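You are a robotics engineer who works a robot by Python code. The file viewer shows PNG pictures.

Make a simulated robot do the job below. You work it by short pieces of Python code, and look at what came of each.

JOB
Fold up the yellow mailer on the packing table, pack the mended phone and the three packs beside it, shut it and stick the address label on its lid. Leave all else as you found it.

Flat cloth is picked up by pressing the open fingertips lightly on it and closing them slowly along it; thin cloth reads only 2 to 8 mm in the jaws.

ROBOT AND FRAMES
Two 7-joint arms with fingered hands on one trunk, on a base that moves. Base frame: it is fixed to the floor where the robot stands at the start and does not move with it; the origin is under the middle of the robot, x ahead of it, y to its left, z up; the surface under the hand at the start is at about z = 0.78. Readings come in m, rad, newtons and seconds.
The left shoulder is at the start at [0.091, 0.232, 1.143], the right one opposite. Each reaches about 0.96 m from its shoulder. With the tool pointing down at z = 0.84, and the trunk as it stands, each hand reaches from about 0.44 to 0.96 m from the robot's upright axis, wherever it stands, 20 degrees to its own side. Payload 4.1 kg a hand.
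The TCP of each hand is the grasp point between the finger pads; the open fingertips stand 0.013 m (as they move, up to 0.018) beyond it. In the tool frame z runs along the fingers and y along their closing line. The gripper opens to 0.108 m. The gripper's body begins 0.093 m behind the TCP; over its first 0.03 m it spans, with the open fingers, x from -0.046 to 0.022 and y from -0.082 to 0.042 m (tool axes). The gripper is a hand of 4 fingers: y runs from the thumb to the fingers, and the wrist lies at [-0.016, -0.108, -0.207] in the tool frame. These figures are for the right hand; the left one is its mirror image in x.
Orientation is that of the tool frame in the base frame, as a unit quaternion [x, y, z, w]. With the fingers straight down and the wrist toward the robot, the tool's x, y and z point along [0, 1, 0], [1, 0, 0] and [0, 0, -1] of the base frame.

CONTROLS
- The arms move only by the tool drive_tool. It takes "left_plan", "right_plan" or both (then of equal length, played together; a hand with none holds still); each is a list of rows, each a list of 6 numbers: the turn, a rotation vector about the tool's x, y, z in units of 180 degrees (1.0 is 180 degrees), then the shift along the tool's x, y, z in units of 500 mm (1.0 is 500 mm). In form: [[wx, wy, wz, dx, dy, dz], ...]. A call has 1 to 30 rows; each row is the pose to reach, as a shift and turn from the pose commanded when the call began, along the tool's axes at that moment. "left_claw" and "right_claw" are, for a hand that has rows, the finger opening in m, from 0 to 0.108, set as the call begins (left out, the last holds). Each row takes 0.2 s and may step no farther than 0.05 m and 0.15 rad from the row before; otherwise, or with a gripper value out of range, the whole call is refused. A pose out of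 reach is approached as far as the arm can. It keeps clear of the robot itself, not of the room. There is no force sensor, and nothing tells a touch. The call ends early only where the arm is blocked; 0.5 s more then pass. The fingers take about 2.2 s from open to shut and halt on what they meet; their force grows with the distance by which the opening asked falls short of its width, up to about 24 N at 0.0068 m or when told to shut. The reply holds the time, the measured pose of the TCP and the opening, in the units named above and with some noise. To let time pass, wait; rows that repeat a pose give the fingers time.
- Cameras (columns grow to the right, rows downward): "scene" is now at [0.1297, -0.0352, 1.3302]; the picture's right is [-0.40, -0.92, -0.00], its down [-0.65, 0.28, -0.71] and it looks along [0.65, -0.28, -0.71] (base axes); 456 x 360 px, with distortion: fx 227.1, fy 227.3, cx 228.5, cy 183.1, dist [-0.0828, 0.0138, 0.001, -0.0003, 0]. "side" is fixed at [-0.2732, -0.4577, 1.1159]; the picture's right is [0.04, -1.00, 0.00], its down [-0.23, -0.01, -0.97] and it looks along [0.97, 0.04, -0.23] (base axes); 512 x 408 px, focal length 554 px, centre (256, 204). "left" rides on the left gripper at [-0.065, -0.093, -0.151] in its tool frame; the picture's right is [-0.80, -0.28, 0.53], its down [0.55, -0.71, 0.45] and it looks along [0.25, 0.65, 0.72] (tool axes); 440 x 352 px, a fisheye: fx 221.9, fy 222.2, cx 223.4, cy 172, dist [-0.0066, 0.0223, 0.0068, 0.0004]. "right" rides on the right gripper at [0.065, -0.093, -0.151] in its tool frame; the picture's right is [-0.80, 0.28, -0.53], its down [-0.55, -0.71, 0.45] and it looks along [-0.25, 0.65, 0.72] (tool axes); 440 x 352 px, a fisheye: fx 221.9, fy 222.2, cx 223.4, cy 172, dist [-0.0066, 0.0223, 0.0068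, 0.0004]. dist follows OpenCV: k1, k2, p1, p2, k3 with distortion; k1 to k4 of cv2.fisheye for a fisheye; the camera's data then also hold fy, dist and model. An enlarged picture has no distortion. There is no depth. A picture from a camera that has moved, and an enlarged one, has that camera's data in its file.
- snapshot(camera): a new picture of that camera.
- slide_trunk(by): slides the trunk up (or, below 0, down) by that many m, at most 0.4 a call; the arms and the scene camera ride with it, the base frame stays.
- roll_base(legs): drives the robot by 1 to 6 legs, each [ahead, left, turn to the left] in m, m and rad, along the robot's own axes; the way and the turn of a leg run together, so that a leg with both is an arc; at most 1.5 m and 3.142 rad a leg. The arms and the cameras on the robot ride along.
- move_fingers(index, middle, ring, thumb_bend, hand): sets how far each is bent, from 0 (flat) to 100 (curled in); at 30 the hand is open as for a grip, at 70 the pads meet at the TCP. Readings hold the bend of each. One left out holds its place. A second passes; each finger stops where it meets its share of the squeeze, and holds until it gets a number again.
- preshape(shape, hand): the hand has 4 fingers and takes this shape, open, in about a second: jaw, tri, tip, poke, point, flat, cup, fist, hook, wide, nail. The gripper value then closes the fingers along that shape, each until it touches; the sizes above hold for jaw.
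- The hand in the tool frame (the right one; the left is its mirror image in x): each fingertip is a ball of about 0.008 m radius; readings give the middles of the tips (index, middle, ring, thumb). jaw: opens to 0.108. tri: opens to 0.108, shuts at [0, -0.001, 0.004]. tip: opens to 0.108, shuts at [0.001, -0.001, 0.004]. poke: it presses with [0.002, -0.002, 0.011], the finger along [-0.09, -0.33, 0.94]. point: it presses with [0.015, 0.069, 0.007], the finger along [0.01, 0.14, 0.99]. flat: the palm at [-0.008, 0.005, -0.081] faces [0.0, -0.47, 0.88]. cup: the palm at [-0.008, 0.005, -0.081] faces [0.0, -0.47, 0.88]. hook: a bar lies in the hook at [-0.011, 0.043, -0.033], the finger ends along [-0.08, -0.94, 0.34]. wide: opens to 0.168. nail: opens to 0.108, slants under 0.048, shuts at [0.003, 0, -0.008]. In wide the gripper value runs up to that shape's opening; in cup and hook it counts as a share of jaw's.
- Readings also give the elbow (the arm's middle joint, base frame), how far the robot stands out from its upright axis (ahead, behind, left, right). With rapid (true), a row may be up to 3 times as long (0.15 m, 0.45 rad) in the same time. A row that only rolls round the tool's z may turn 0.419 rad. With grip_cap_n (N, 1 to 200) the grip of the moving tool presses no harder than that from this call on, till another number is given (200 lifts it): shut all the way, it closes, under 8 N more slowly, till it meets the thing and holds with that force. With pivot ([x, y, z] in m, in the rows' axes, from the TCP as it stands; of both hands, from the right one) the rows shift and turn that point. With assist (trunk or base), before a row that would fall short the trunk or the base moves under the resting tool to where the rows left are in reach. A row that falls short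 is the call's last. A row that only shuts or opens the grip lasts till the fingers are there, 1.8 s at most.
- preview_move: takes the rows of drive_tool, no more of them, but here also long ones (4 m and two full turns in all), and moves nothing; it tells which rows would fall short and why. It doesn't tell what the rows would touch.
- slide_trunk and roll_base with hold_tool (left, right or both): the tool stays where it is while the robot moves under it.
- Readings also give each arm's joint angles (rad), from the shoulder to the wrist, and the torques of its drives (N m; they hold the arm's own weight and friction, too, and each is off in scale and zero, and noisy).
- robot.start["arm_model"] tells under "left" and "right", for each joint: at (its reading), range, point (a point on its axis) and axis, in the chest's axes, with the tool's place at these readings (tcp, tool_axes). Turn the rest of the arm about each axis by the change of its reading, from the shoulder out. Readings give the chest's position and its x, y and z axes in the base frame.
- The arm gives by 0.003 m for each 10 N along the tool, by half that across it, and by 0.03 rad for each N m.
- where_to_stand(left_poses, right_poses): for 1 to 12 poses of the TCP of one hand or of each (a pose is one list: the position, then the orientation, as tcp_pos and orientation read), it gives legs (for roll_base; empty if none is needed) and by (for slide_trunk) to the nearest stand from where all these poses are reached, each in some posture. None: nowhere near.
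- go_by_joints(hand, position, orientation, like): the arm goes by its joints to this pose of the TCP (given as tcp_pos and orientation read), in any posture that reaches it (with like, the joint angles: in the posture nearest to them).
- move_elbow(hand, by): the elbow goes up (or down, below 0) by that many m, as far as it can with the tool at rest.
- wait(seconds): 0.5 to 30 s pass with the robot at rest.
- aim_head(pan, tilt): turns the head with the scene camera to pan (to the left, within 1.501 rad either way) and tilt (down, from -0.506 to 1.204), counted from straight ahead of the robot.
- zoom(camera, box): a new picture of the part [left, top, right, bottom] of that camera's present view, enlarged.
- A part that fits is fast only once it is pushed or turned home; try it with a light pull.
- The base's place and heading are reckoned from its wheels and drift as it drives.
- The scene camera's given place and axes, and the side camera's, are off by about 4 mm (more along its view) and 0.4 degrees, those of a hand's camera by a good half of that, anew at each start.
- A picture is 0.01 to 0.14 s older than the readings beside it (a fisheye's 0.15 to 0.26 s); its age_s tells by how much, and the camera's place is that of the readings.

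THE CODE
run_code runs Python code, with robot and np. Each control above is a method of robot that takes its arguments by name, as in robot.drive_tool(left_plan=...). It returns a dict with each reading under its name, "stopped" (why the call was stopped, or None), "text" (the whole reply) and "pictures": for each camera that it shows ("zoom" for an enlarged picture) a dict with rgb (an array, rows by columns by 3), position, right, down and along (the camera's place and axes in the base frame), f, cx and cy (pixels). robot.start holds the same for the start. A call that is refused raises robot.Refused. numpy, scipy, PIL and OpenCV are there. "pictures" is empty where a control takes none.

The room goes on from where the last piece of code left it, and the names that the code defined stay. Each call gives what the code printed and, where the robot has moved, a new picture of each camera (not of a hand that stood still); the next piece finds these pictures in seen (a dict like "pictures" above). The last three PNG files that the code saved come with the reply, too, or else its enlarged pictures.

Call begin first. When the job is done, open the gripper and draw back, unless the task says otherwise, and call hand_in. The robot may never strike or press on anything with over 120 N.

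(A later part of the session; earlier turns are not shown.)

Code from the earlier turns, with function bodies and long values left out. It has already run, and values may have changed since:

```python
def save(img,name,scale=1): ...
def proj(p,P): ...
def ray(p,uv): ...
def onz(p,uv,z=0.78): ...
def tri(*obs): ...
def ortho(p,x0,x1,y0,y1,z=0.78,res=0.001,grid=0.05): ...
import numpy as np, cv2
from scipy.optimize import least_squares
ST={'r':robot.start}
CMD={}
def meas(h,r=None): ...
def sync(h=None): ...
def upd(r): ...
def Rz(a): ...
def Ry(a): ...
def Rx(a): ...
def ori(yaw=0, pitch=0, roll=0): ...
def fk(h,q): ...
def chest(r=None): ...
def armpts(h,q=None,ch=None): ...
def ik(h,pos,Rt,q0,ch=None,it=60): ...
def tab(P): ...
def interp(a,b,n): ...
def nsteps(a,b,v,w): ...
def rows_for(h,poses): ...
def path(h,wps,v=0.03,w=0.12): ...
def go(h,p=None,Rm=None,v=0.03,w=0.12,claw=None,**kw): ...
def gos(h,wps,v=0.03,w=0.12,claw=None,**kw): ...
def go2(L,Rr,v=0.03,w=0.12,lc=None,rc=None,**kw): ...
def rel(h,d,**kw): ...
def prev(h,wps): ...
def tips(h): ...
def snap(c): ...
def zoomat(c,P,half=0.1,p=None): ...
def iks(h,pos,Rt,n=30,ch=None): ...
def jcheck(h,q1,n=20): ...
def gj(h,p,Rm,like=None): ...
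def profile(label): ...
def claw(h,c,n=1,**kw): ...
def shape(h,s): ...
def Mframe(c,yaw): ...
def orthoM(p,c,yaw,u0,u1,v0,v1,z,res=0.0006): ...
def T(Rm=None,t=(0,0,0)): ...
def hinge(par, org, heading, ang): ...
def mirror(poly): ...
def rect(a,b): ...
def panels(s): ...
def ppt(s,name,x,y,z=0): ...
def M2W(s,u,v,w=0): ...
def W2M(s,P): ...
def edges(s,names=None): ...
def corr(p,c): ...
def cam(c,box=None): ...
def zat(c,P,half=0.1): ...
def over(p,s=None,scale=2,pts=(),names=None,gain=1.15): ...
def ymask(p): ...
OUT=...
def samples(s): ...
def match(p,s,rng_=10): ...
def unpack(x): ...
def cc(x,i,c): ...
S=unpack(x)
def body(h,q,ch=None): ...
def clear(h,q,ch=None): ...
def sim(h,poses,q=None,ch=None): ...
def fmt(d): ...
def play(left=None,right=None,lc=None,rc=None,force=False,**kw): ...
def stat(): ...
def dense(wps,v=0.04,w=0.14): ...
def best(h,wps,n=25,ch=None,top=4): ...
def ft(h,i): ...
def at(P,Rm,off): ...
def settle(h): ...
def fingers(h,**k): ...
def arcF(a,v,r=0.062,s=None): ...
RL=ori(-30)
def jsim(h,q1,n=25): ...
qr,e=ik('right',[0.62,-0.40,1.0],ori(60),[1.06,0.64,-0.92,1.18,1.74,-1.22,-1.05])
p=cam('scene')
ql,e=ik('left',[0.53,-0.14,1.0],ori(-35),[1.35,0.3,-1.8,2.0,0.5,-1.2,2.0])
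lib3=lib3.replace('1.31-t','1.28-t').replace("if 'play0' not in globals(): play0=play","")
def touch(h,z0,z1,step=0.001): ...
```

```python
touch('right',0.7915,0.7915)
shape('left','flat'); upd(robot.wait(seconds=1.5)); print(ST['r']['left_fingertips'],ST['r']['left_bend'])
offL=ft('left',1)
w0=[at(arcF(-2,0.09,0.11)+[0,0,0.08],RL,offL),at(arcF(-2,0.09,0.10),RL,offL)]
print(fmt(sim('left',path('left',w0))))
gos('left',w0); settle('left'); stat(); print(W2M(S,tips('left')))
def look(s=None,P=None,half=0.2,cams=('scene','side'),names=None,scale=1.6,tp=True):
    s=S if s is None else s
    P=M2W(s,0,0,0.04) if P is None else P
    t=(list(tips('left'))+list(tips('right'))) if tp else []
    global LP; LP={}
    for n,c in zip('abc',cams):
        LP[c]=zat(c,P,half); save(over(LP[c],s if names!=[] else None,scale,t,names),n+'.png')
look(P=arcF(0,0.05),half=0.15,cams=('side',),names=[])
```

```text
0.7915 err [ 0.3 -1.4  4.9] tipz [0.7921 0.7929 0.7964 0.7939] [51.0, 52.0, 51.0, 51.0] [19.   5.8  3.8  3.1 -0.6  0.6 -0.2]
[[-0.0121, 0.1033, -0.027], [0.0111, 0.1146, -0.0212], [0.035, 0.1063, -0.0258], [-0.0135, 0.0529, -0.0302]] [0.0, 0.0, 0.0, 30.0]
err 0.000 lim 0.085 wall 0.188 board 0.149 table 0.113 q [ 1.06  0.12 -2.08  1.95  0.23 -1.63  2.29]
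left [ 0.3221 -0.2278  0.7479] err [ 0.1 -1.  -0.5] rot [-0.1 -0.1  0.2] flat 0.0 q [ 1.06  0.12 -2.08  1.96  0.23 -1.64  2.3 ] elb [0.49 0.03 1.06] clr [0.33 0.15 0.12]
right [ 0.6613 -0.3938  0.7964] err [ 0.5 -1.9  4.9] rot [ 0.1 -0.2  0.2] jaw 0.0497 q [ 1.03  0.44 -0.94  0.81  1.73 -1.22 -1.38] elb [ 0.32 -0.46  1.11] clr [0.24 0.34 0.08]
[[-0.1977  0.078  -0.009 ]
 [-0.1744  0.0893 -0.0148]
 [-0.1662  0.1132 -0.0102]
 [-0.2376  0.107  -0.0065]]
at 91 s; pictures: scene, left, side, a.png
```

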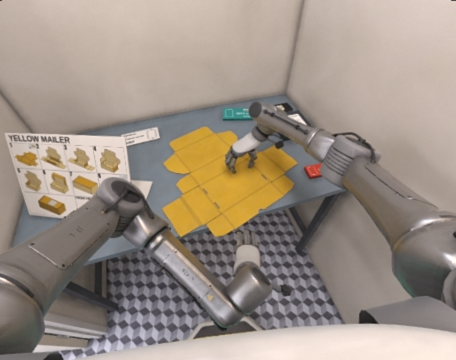

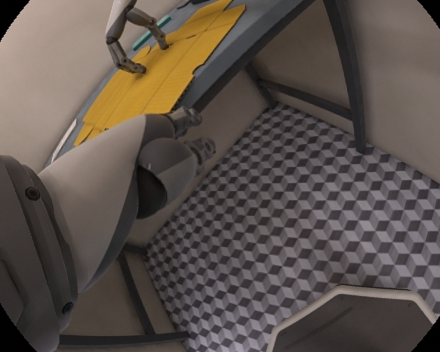

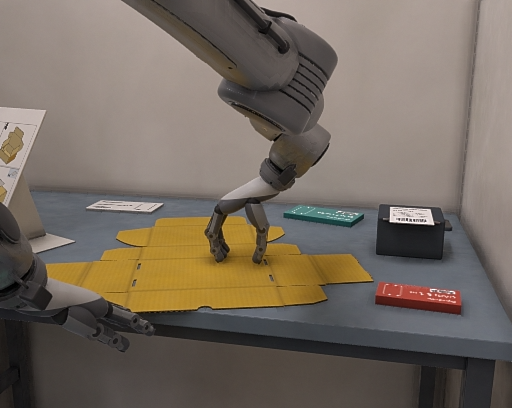

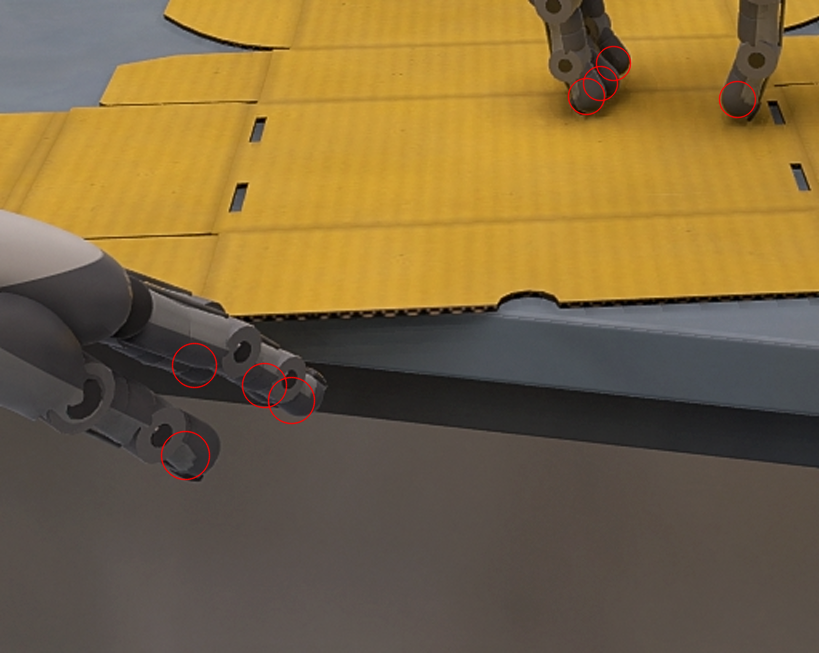

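```python
offL=ft('left',2)
gos('left',[at(M2W(S,-0.166,0.103,-0.017),RL,offL),at(M2W(S,-0.140,0.103,-0.017),RL,offL)],v=0.01)
gos('left',[at(arcF(a,0.10-0.0006*a,0.062),RL,offL) for a in range(0,51,10)],v=0.01)
stat(); S['F']=55; look(half=0.2)
```

```text
left [ 0.3676 -0.2626  0.7971] err [-3.3  1.4 -1.6] rot [ 0.   0.7 -0.3] flat 0.0 q [ 1.19  0.17 -1.96  1.98  0.35 -1.56  2.22] elb [0.52 0.03 1.11] clr [0.32 0.15 0.1 ]
right [ 0.6624 -0.393   0.7989] err [ 1.6 -1.1  7.4] rot [-0.4 -0.1  0.1] jaw 0.0492 q [ 1.03  0.44 -0.94  0.82  1.73 -1.21 -1.36] elb [ 0.32 -0.46  1.12] clr [0.24 0.34 0.08]
at 95 s; pictures: scene, right, left, side, a.png, b.png
```

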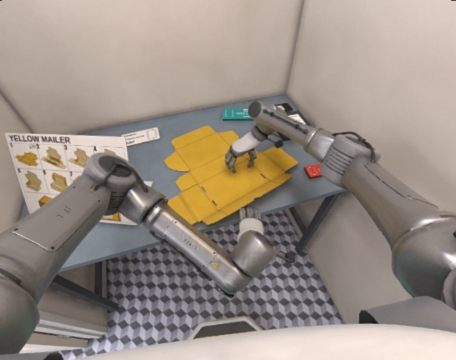

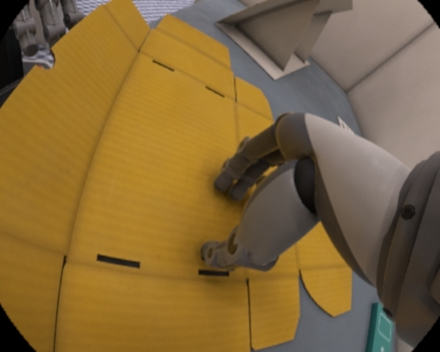

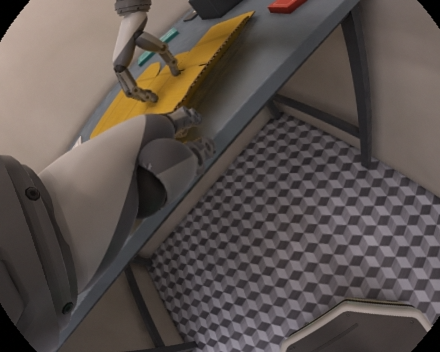

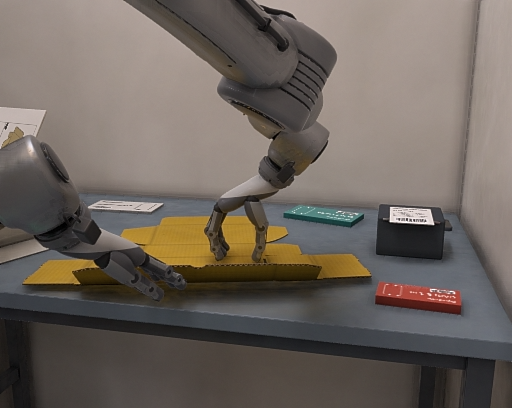

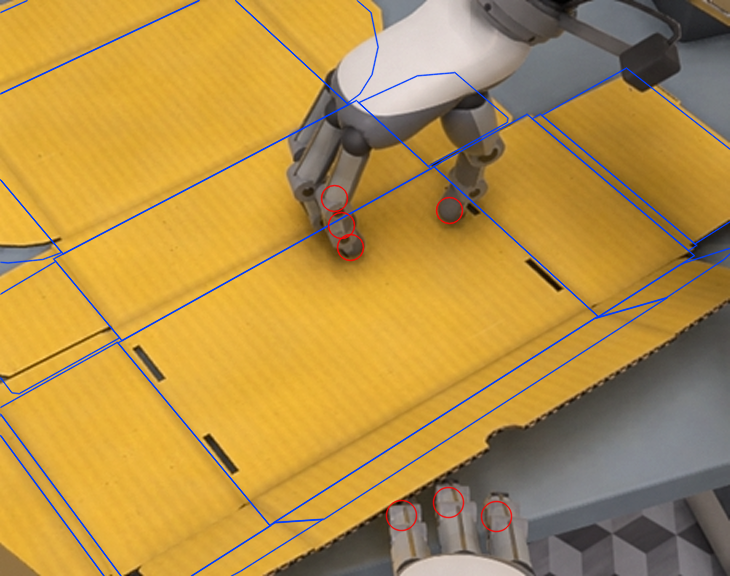

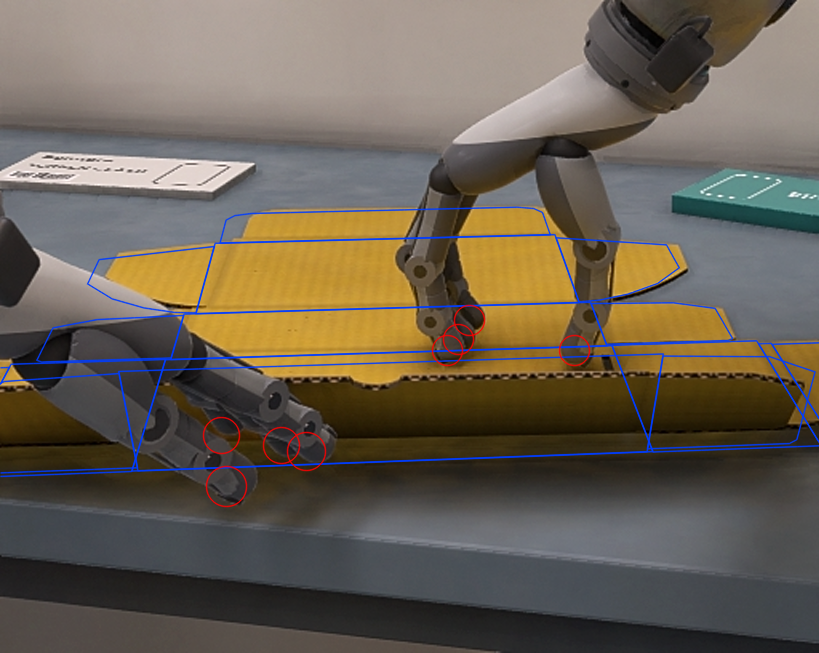

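```python
gos('left',[at(arcF(a,0.10-0.0006*a,0.066),RL,offL) for a in (40,30,20)]+[at(M2W(S,-0.175,0.09,0.0),RL,offL)],v=0.015)
rel('right',[0,0,0.03])
def grabobs(P=None,half=0.3,cams=('scene','side')):
    P=M2W(S,0.03,0,0.03) if P is None else P
    return [zat(c,P,half) for c in cams]
def fitS(s,ps,keys,out=None,rgs=(12,8,5,3),verbose=True):
    global OUT
    O0=OUT; OUT=out or O0; s=dict(s)
    try:
        for rg in rgs:
            Ms=[match(p,s,rg) for p in ps]; x0=np.array([s.get(k,0.) for k in keys]); sc=np.array([0.001 if k in 'xyz' else 0.5 for k in keys])
            def f(x):
                t=dict(s); t.update(zip(keys,x)); X,_=samples(t); R_=[]
                for p,(j,q,n) in zip(ps,Ms):
                    if len(j): R_.append(((proj(p,X[j])-q)*n).sum(1))
                return np.concatenate(R_+[(x-x0)/sc*0.03])
            o=least_squares(f,x0,x_scale=sc,loss='soft_l1'); s.update(zip(keys,map(float,o.x)))
        if verbose: print([len(m[0]) for m in Ms],'med px %.2f'%np.median(np.abs(o.fun)),{k:round(s[k],4) for k in keys})
    finally: OUT=O0
    return s
S['F']=8; ps=grabobs()
S=fitS(S,ps,['x','y','yaw','F'])
save(over(ps[0],S,1.6),'a.png'); save(over(ps[1],S,1.6),'b.png')
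```

```text
[98, 64] med px 0.37 {'x': 0.6191, 'y': -0.3349, 'yaw': 5.3716, 'F': 14.3643}
at 99 s; pictures: scene, right, left, side, a.png, b.png
```

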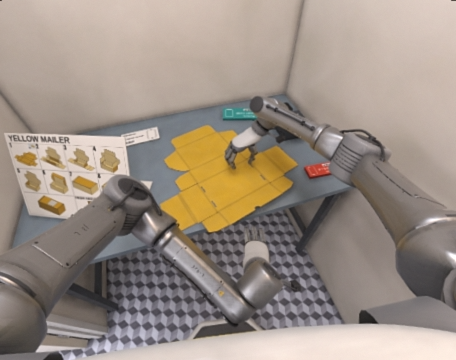

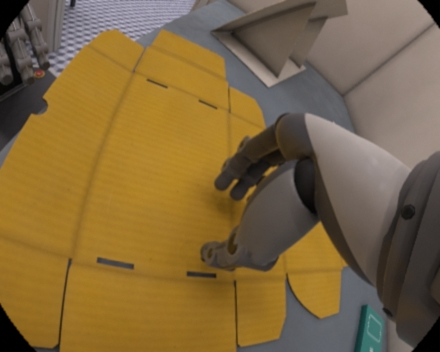

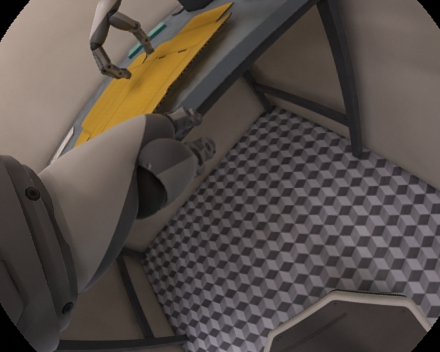

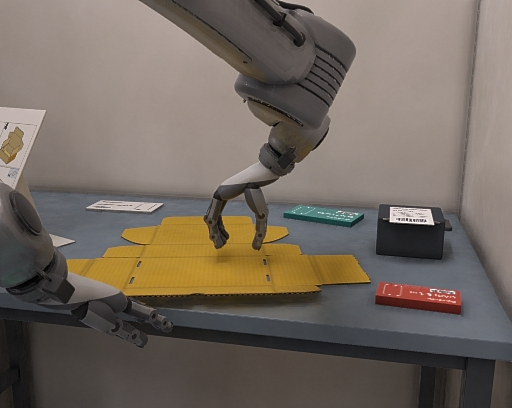

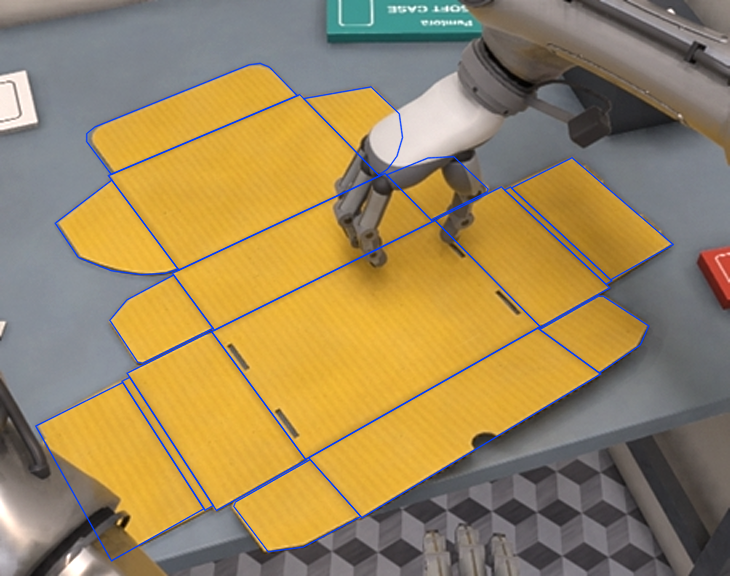

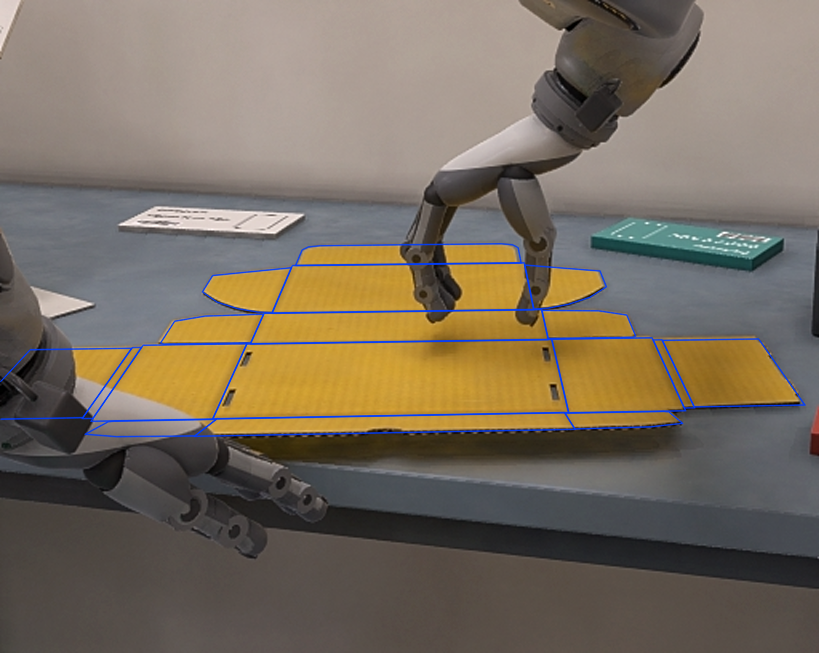

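```python
def press(h,P,Rm,depth=0.004,claw_=None,lift=0.03):
    # put the lowest fingertip on the surface z=P[2] and press
    gos(h,[(np.array([P[0],P[1],max(CMD[h][0][2],P[2]+lift)]),Rm)],claw=claw_)
    go(h,[P[0],P[1],P[2]+0.025]); settle(h)
    dz=(np.array(ST['r'][h+'_fingertips'])@Rm.T)[:,2].min()
    go(h,[P[0],P[1],P[2]+0.008-dz-depth],v=0.008)
    print(h,'press err',np.round((meas(h)[0]-CMD[h][0])*1e3,1),'tipz',np.round(tips(h)[:,2],4))
press('right',M2W(S,-0.043,-0.025),ori(92),0.005,0.1)
RL=ori(-20); offL=ft('left',2)
gos('left',[at(M2W(S,-0.175,0.085,0.006),RL,offL),at(M2W(S,-0.14,0.085,0.006),RL,offL)],v=0.01)
gos('left',[at(arcF(a,max(0.02,0.085-0.002*(a-20)),0.062),RL,offL) for a in range(20,81,10)],v=0.01)
stat(); S['F']=80; look(half=0.22)
```

```text
right press err [-1.6  0.2  3.4] tipz [0.7912 0.7913 0.7966 0.7927]
left [ 0.4085 -0.319   0.8156] err [-0.2  2.1 -1.7] rot [0.2 0.3 0. ] flat 0.0 q [ 1.2   0.1  -1.8   1.79  0.49 -1.6   2.19] elb [0.5  0.   1.11] clr [0.34 0.16 0.1 ]
right [ 0.578  -0.3641  0.7936] err [-0.7 -0.3  1.5] rot [ 0.9 -0.1  0.1] jaw 0.1005 q [ 0.9   0.6  -0.97  1.24  1.73 -1.29 -1.4 ] elb [ 0.27 -0.51  1.1 ] clr [0.18 0.33 0.08]
at 108 s; pictures: scene, right, left, side, a.png, b.png
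```

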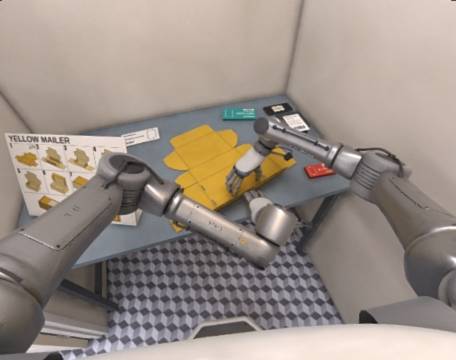

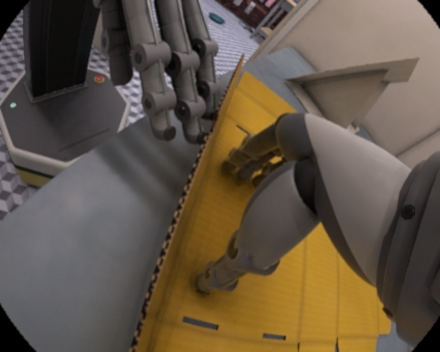

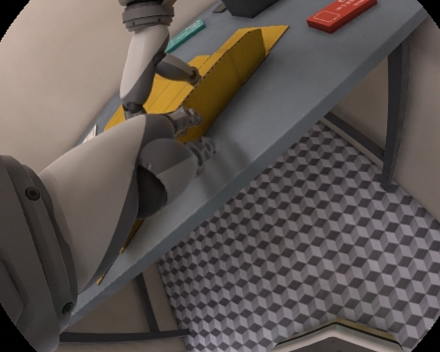

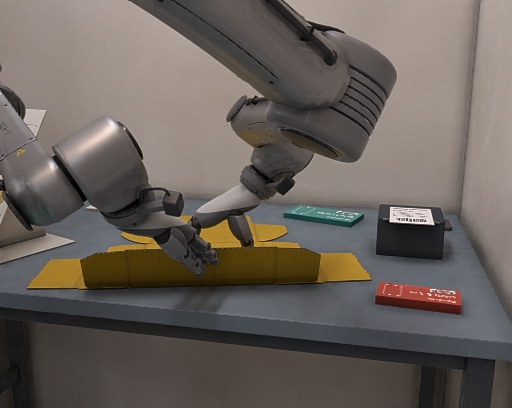

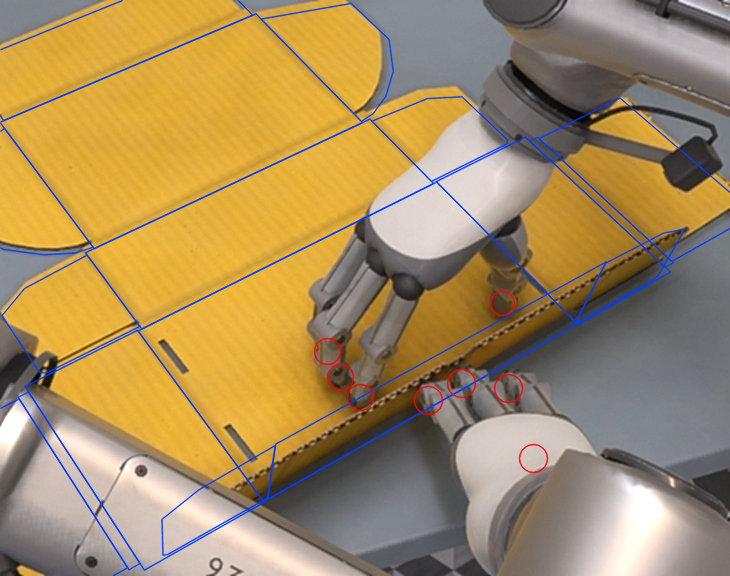

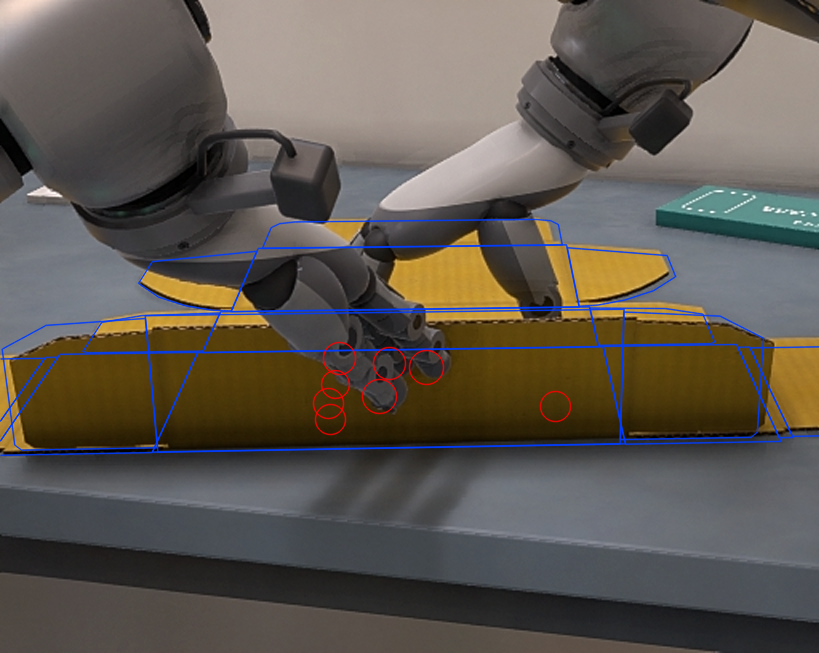

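```python
def keyfit(s,obs,keys,prior=0.02):
    # obs: (picture, (px,py), panel, x, y[, z])
    s=dict(s); x0=np.array([s.get(k,0.) for k in keys]); sc=np.array([0.001 if k in 'xyz' else 1.0 for k in keys])
    def f(x):
        t=dict(s); t.update(zip(keys,x))
        return np.concatenate([proj(o[0],ppt(t,*o[2:]))-np.array(o[1]) for o in obs]+[(x-x0)/sc*prior])
    o=least_squares(f,x0,x_scale=sc); s.update(zip(keys,map(float,o.x))); print('res',np.round(o.fun[:2*len(obs)],1),{k:round(s[k],4) for k in keys}); return s
FLAT={'BL':[2,3,4],'BR':[2,3,4],'T':[0,3,6],'DL':[4,5],'DR':[4,5],'IL':[0,1,2],'IR':[0,1,2]}
p1=zat('scene',M2W(S,-0.07,0,0.04),0.2)
gos('left',[at(M2W(S,-0.16,0.04,0.05),RL,offL)],v=0.015)
ps=grabobs(); S=fitS(S,ps,['x','y','yaw'],FLAT)
p2=zat('scene',M2W(S,-0.07,0,0.04),0.2)
def fan(p,s,key,angs,names,scale=1.6):
    im=over(p,None,scale)
    for a in angs:
        t=dict(s); t[key]=a
        for k,i,A,B in edges(t,names):
            if i==1:
                uv=(proj(p,np.array([A,B]))+0.5)*scale-0.5; cv2.polylines(im,[(uv*16).astype(np.int32)],False,(0,60,255),1,cv2.LINE_AA,4); cv2.putText(im,str(a),tuple(int(c) for c in uv[1]),0,0.4,(255,0,0),1)
    return im
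save(np.hstack([fan(p1,S,'F',range(40,100,10),['F']),fan(p2,S,'F',range(40,100,10),['F'])]),'a.png')
```

```text
[66, 61] med px 0.49 {'x': 0.6276, 'y': -0.3373, 'yaw': 6.4256}
at 110 s; pictures: scene, left, side, a.png
```

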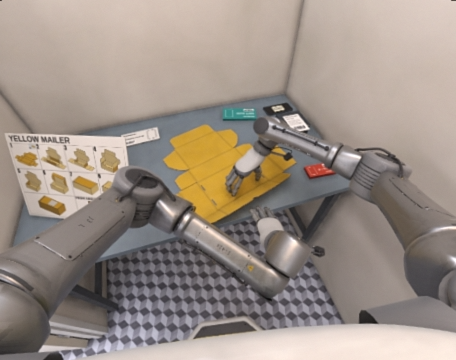

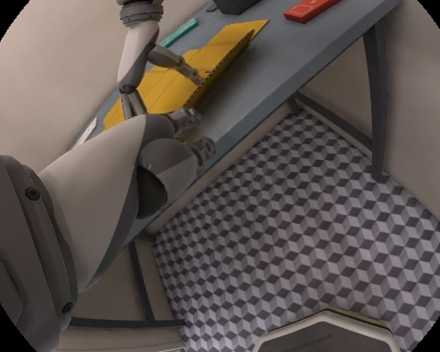

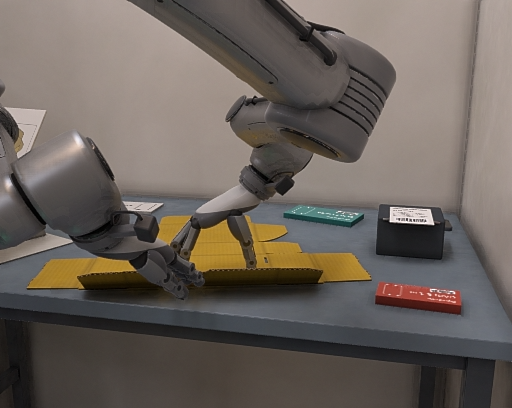

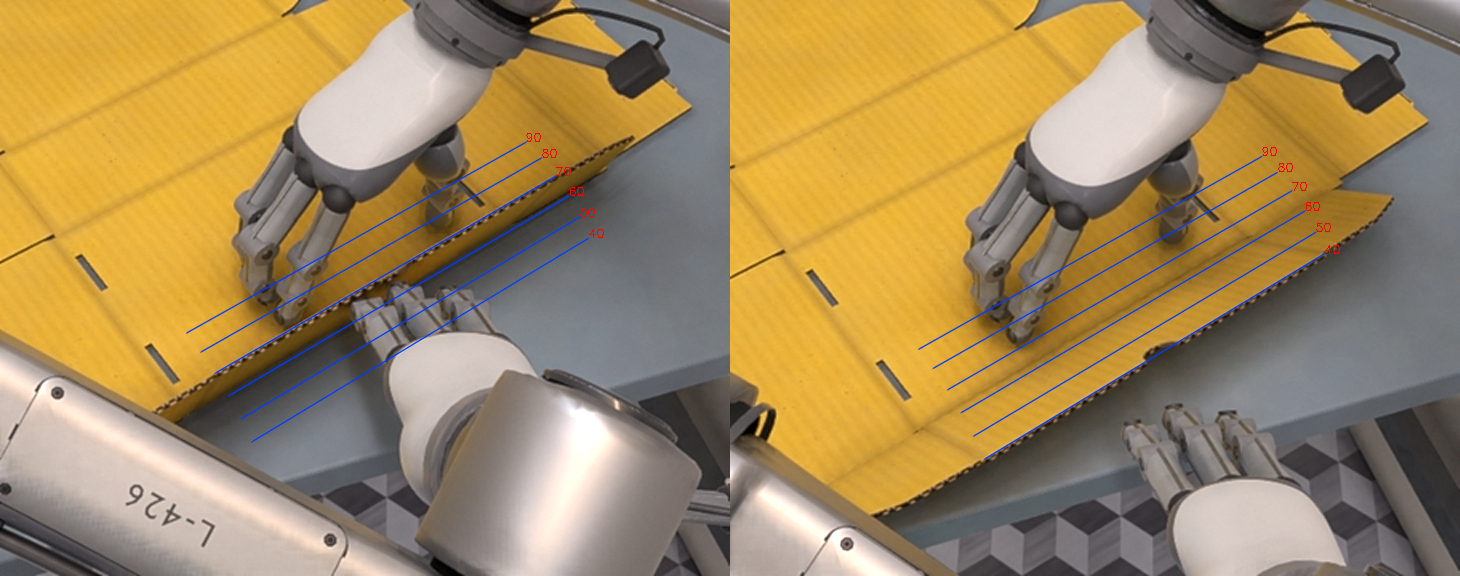

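```python
rel('right',[0,0,0.02])
press('right',M2W(S,0.036,-0.025),ori(92),0.008,0.1)
gos('left',[at(arcF(a,0.02,0.062),RL,offL) for a in range(35,101,10)],v=0.012)
print(np.round((meas('right')[0]-CMD['right'][0])*1e3,1),np.round((meas('left')[0]-CMD['left'][0])*1e3,1))
gos('left',[at(arcF(a,0.02,0.058),RL,offL) for a in range(105,136,10)],v=0.012)
stat(); p1=zat('scene',M2W(S,-0.05,0,0.04),0.2); pr=cam('right')
gos('left',[at(arcF(a,0.02,0.062),RL,offL) for a in range(125,54,-10)],v=0.015)
ps=grabobs(); S=fitS(S,ps,['x','y','yaw'],FLAT)
p2=zat('scene',M2W(S,-0.05,0,0.04),0.2)
save(np.hstack([fan(p1,S,'F',range(100,160,10),['F']),fan(p2,S,'F',range(60,120,10),['F'])]),'a.png')
```

```text
Traceback (most recent call last):
  File "code26", line 2, in <module>
    press('right',M2W(S,0.036,-0.025),ori(92),0.008,0.1)
    ~~~~~^^^^^^^^^^^^^^^^^^^^^^^^^^^^^^^^^^^^^^^^^^^^^^^
  File "code24", line 6, in press
    go(h,[P[0],P[1],P[2]+0.008-dz-depth],v=0.008)
    ~~^^^^^^^^^^^^^^^^^^^^^^^^^^^^^^^^^^^^^^^^^^^
RuntimeError: guard right: err 0.005 lim 0.330 wall 0.308 board 0.306 table 0.070 q [ 1.15  0.19 -0.77  0.37  1.58 -1.43 -1.79]
at 114 s; pictures: scene, right, side
```

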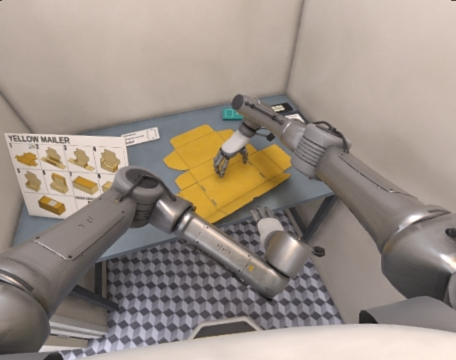

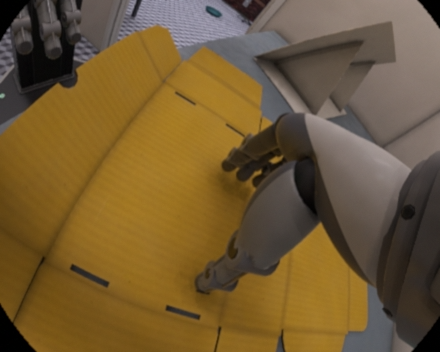

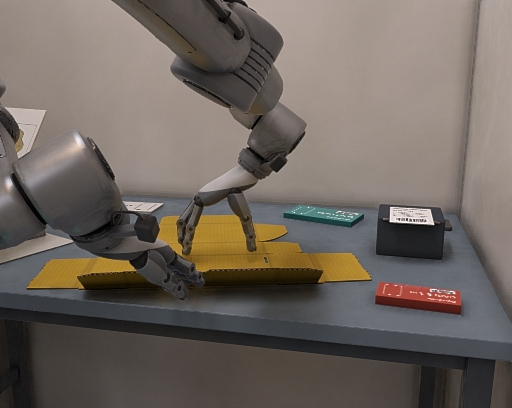

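```python
upd(robot.slide_trunk(by=-0.07,hold_tool='both')); sync(); stat()
press('right',M2W(S,0.036,-0.025),ori(92),0.008,0.1)
gos('left',[at(arcF(a,0.02,0.062),RL,offL) for a in range(35,101,10)],v=0.012)
print(np.round((meas('right')[0]-CMD['right'][0])*1e3,1),np.round((meas('left')[0]-CMD['left'][0])*1e3,1))
gos('left',[at(arcF(a,0.02,0.058),RL,offL) for a in range(105,136,10)],v=0.012)
stat(); p1=zat('scene',M2W(S,-0.05,0,0.04),0.2); pr=cam('right')
gos('left',[at(arcF(a,0.02,0.062),RL,offL) for a in range(125,54,-10)],v=0.015)
ps=grabobs(); S=fitS(S,ps,['x','y','yaw'],FLAT)
p2=cam('right')
save(np.hstack([fan(pr,S,'F',range(100,160,10),['F']),fan(p2,S,'F',range(60,120,10),['F'])]),'a.png')
```

```text
left [ 0.3447 -0.3071  0.8072] err [0. 0. 0.] rot [0. 0. 0.] flat 0.0 q [ 1.22  0.04 -1.73  2.    0.56 -1.85  2.26] elb [ 0.49 -0.02  1.05] clr [0.34 0.14 0.12]
right [ 0.665  -0.3567  0.8106] err [0. 0. 0.] rot [0. 0. 0.] jaw 0.0992 q [ 1.15  0.45 -0.96  0.91  1.79 -1.42 -1.44] elb [ 0.34 -0.46  1.09] clr [0.25 0.3  0.09]
right press err [1.1 1.3 5.9] tipz [0.7914 0.7934 0.7963 0.7923]
[1.  0.7 5.6] [-1.9 -0.1  1.6]
left [ 0.4727 -0.3199  0.8092] err [ 1.2 -0.7  2.2] rot [-0.  -0.7 -0.1] flat 0.0 q [ 1.27  0.22 -1.69  1.86  0.55 -1.6   2.07] elb [0.54 0.02 1.08] clr [0.32 0.12 0.09]
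right [ 0.6685 -0.357   0.796 ] err [2.3 1.1 6.9] rot [ 0.8 -0.4 -0.3] jaw 0.0987 q [ 1.14  0.42 -0.94  0.84  1.79 -1.42 -1.5 ] elb [ 0.35 -0.44  1.08] clr [0.26 0.31 0.08]
[74, 49] med px 0.50 {'x': 0.6299, 'y': -0.3373, 'yaw': 6.6973}
at 126 s; pictures: scene, right, left, side, a.png
```

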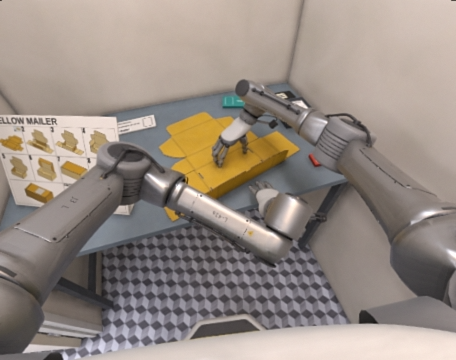

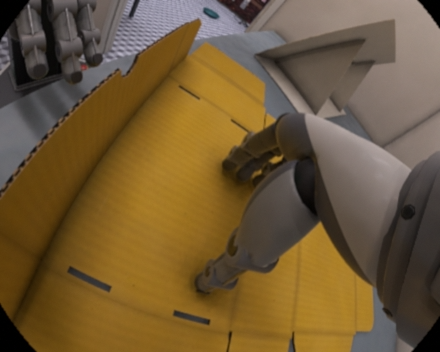

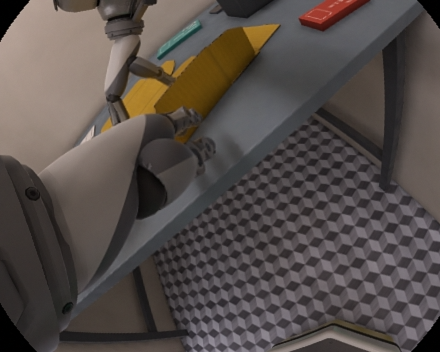

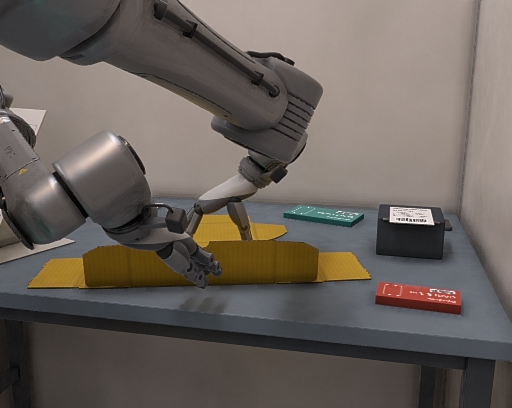

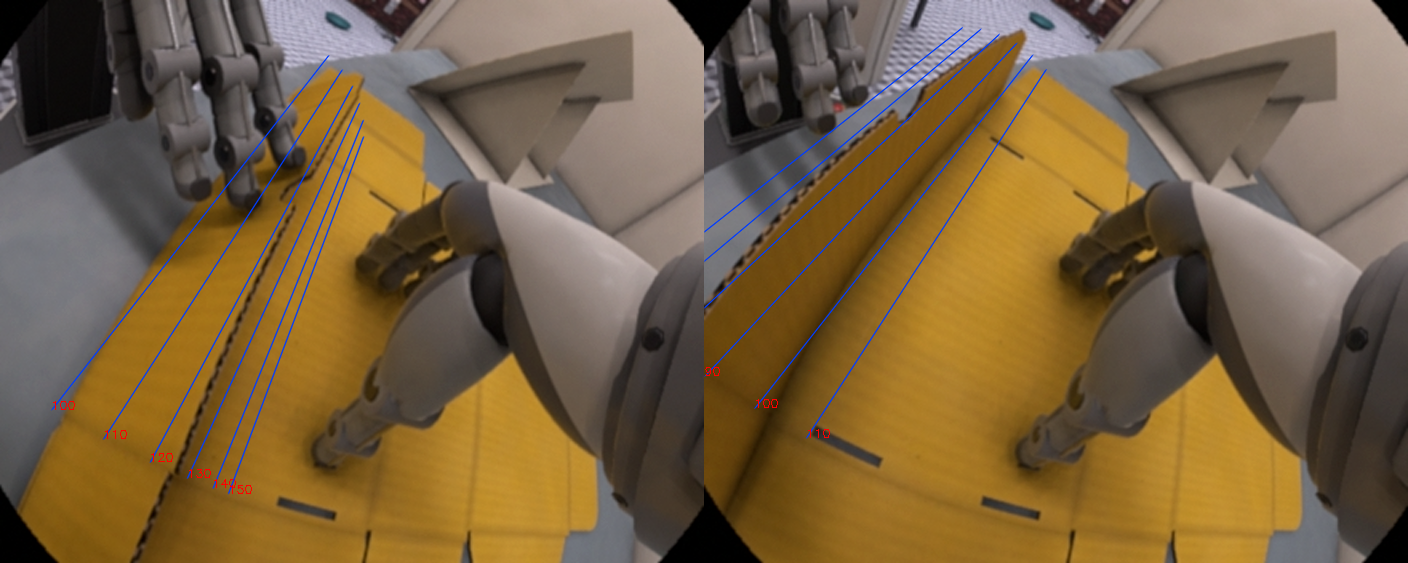

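```python
gos('left',[at(arcF(a,0.03,0.058),RL,offL) for a in list(range(70,146,10))+[149]],v=0.014)
stat(); pr=cam('right')
gos('left',[at(arcF(a,0.03,0.062),RL,offL) for a in range(135,64,-10)],v=0.015)
ps=grabobs(); S=fitS(S,ps,['x','y','yaw'],FLAT)
p2=cam('right')
save(np.hstack([fan(pr,S,'F',range(120,170,10),['F']),fan(p2,S,'F',range(70,120,10),['F'])]),'a.png')
```

```text
left [ 0.4804 -0.3076  0.8   ] err [-2.9  0.6  2.5] rot [-0.2 -1.4 -0.7] flat 0.0 q [ 1.25  0.25 -1.71  1.87  0.51 -1.57  2.06] elb [0.54 0.04 1.08] clr [0.32 0.12 0.08]
right [ 0.668  -0.3571  0.7957] err [1.8 1.  6.6] rot [ 0.8 -0.4 -0.3] jaw 0.1001 q [ 1.14  0.42 -0.94  0.83  1.78 -1.42 -1.5 ] elb [ 0.35 -0.44  1.08] clr [0.26 0.3  0.08]
[74, 47] med px 0.45 {'x': 0.6302, 'y': -0.3371, 'yaw': 6.8168}
at 130 s; pictures: scene, left, side, a.png
```

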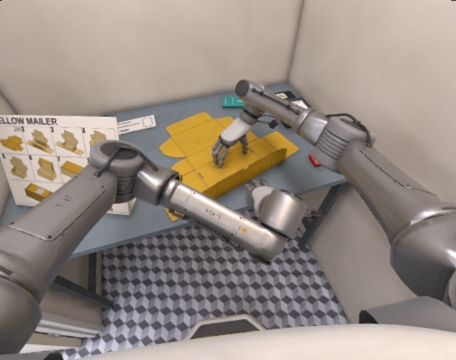

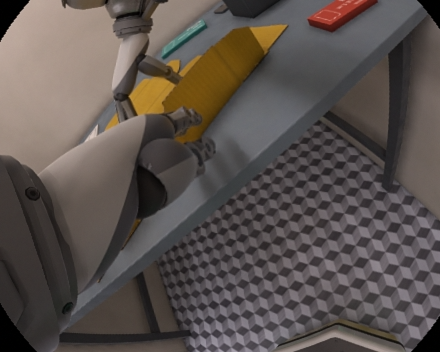

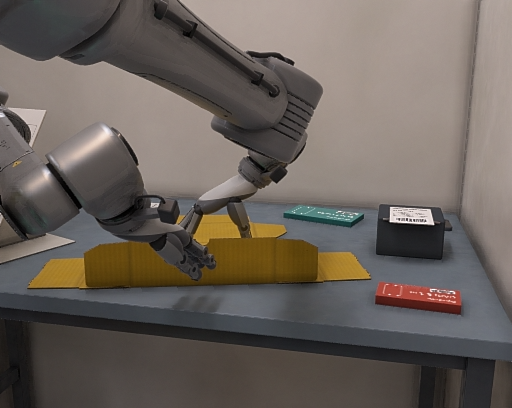

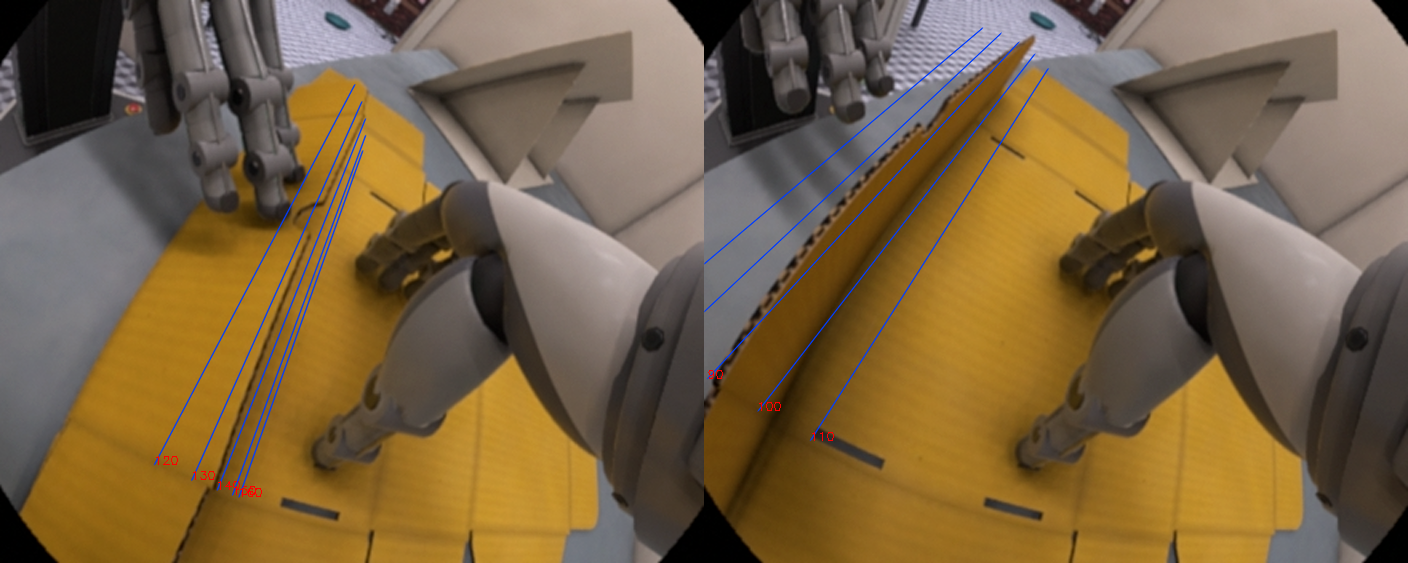

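```python
S['F']=88.5
gos('left',[(CMD['left'][0]+[0,0.05,0.08],None)])
shape('left','nail'); claw('left',0.048,3); fingers('left',index=30); upd(robot.wait(seconds=0.5))
print(ST['r']['left_fingertips'],ST['r']['left_bend'])
RN=ori(-12); offT=ft('left',3)
gos('left',[at(M2W(S,-0.085,0.235,0.12),RN,offT),at(M2W(S,-0.085,0.235,0.03),RN,offT)]); settle('left'); stat(); print(W2M(S,tips('left')))
```

```text
[[-0.0066, 0.035, 0.0039], [0.0094, -0.0042, -0.0513], [0.028, -0.0082, -0.0588], [0.0024, -0.0323, -0.0079]] [50.0, 93.0, 95.0, 35.0]
left [ 0.5489 -0.1233  0.8057] err [-0.1 -0.4 -0.5] rot [0.4 0.3 0.1] fingers 0.0802 q [ 1.25  0.72 -1.84  2.22  0.43 -1.52  2.2 ] elb [0.58 0.2  1.13] clr [0.19 0.13 0.09]
right [ 0.6683 -0.3555  0.7955] err [2.1 2.6 6.4] rot [ 1.  -0.4 -0.3] jaw 0.1008 q [ 1.14  0.42 -0.94  0.84  1.79 -1.42 -1.5 ] elb [ 0.35 -0.45  1.08] clr [0.26 0.3  0.08]
[[ 0.0015  0.1931  0.0172]
 [-0.0561  0.2318  0.073 ]
 [-0.0539  0.2507  0.0806]
 [-0.0846  0.2338  0.0304]]
at 140 s; pictures: scene, left, side
```

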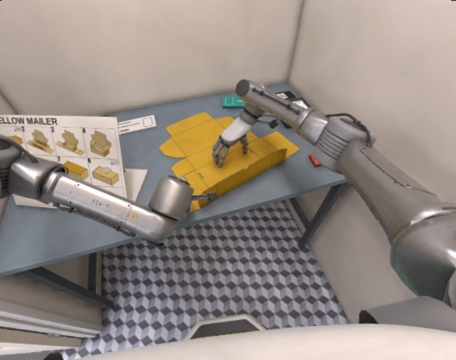

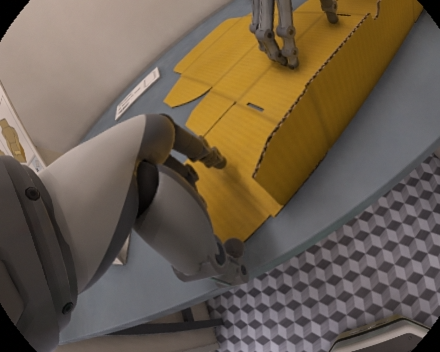

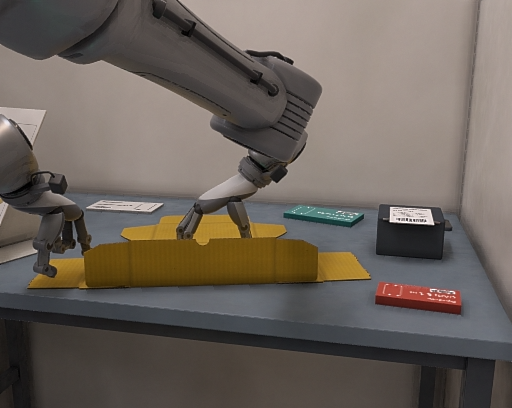

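```python
fingers('left',index=93); upd(robot.wait(seconds=1.5)); print(ST['r']['left_fingertips'],ST['r']['left_bend'])
offT=ft('left',3)
gos('left',[at(M2W(S,-0.083,0.235,0.012),RN,offT)],v=0.01)
for w in (0.008,0.006,0.004,0.003):
    gos('left',[at(M2W(S,-0.083,0.235,w),RN,offT)]); print(w,np.round(W2M(S,tips('left')[3]),4),np.round((meas('left')[0]-CMD['left'][0])*1e3,1),ST['r']['left_joint torques'])
ims=[over(zat('left',M2W(S,-0.07,0.235,0),0.06),None,1)]
for u in (-0.074,-0.066,-0.056):
    gos('left',[at(M2W(S,u,0.235,0.003),RN,offT)],v=0.003); print(u,np.round(W2M(S,tips('left')[3]),4),np.round((meas('left')[0]-CMD['left'][0])*1e3,1),ST['r']['left_joint torques'])
    ims.append(over(zat('left',M2W(S,-0.07,0.235,0),0.06),None,1))
save(np.vstack([np.hstack(ims[:2]),np.hstack(ims[2:])]),'a.png')
```

```text
[[-0.0053, -0.0088, -0.0065], [0.0094, -0.0042, -0.0513], [0.028, -0.0082, -0.0588], [0.0019, -0.0315, -0.0086]] [76.0, 93.0, 95.0, 25.0]
0.008 [-0.081   0.2345  0.0095] [ 2.1 -0.1  1.3] [19.92, 3.47, 10.85, 3.47, -1.62, -0.34, 0.28]
0.006 [-0.0818  0.2351  0.0075] [1.2 0.4 1.4] [19.56, 3.31, 10.79, 2.99, -1.58, -0.33, 0.24]
0.004 [-0.0819  0.2362  0.0047] [1.  1.4 0.6] [19.37, 3.56, 10.78, 3.16, -1.53, -0.31, 0.29]
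0.003 [-0.0817  0.2361  0.0043] [1.2 1.3 1.1] [19.02, 4.09, 10.3, 3.05, -1.28, -0.13, 0.26]
-0.074 [-0.0756  0.2357  0.0057] [0.4 0.1 1.7] [18.36, 3.97, 9.2, 1.59, -1.31, -0.77, 0.24]
-0.066 [-0.0708  0.2372  0.0054] [-0.8 -0.1  2.1] [19.93, 6.2, 9.59, 0.21, -1.33, -0.91, 0.17]
-0.056 [-0.0622  0.2393  0.0062] [-0.3 -0.1  2.6] [20.04, 5.85, 9.78, 0.29, -1.62, -0.88, 0.24]
at 150 s; pictures: scene, left, side, a.png
```

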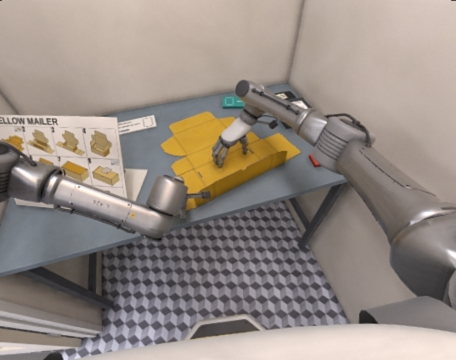

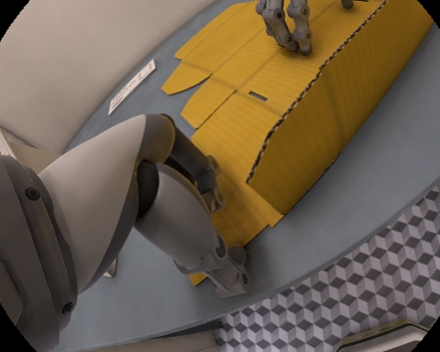

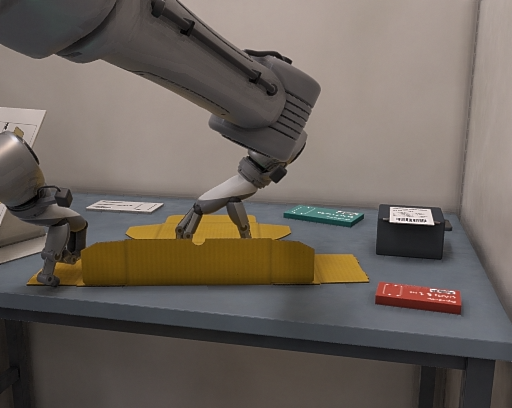

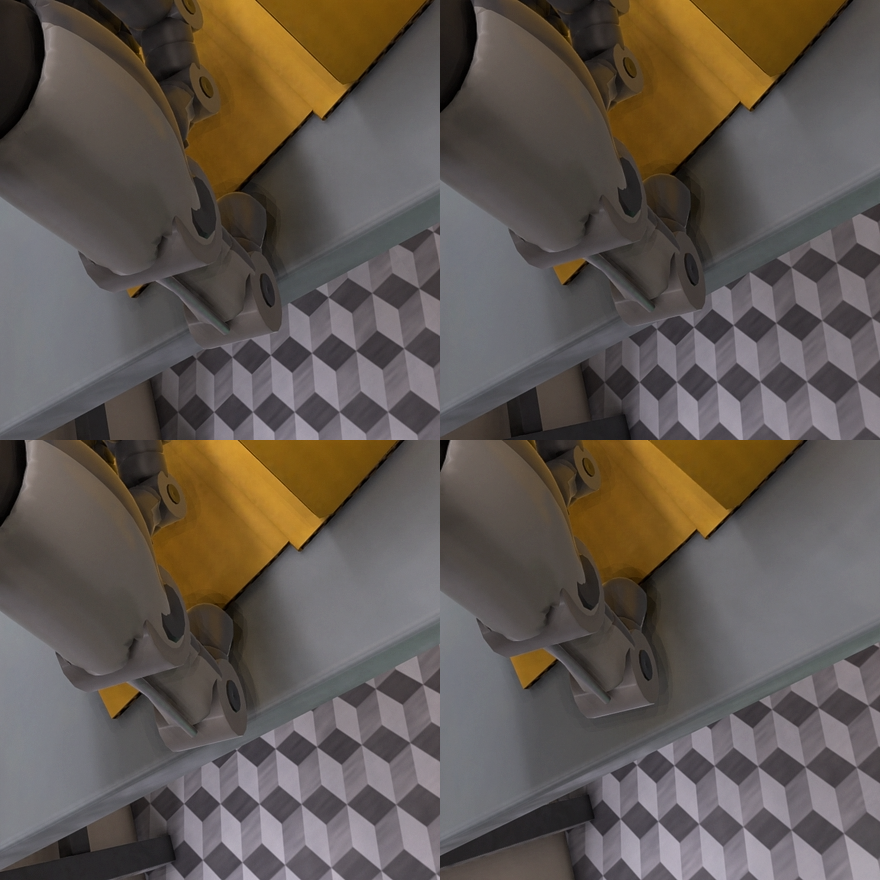

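```python
print(ST['r']['left_fingertips'],ST['r']['left_bend'])
gos('left',[at(M2W(S,-0.052,0.235,0.010),RN,offT),at(M2W(S,-0.050,0.235,0.022),RN,offT)],v=0.003)
print(np.round(W2M(S,tips('left')),4))
save(over(zat('side',M2W(S,-0.07,0.22,0),0.09),None,1.5),'a.png')
```

```text
[[-0.0032, -0.0153, -0.0486], [0.0094, -0.0042, -0.0513], [0.028, -0.0082, -0.0588], [0.0041, -0.0385, -0.0088]] [93.0, 93.0, 95.0, 21.0]
[[-0.0346  0.2247  0.0641]
 [-0.02    0.233   0.0668]
 [-0.0178  0.2519  0.0743]
 [-0.0478  0.235   0.0242]]
at 152 s; pictures: scene, left, side, a.png
```

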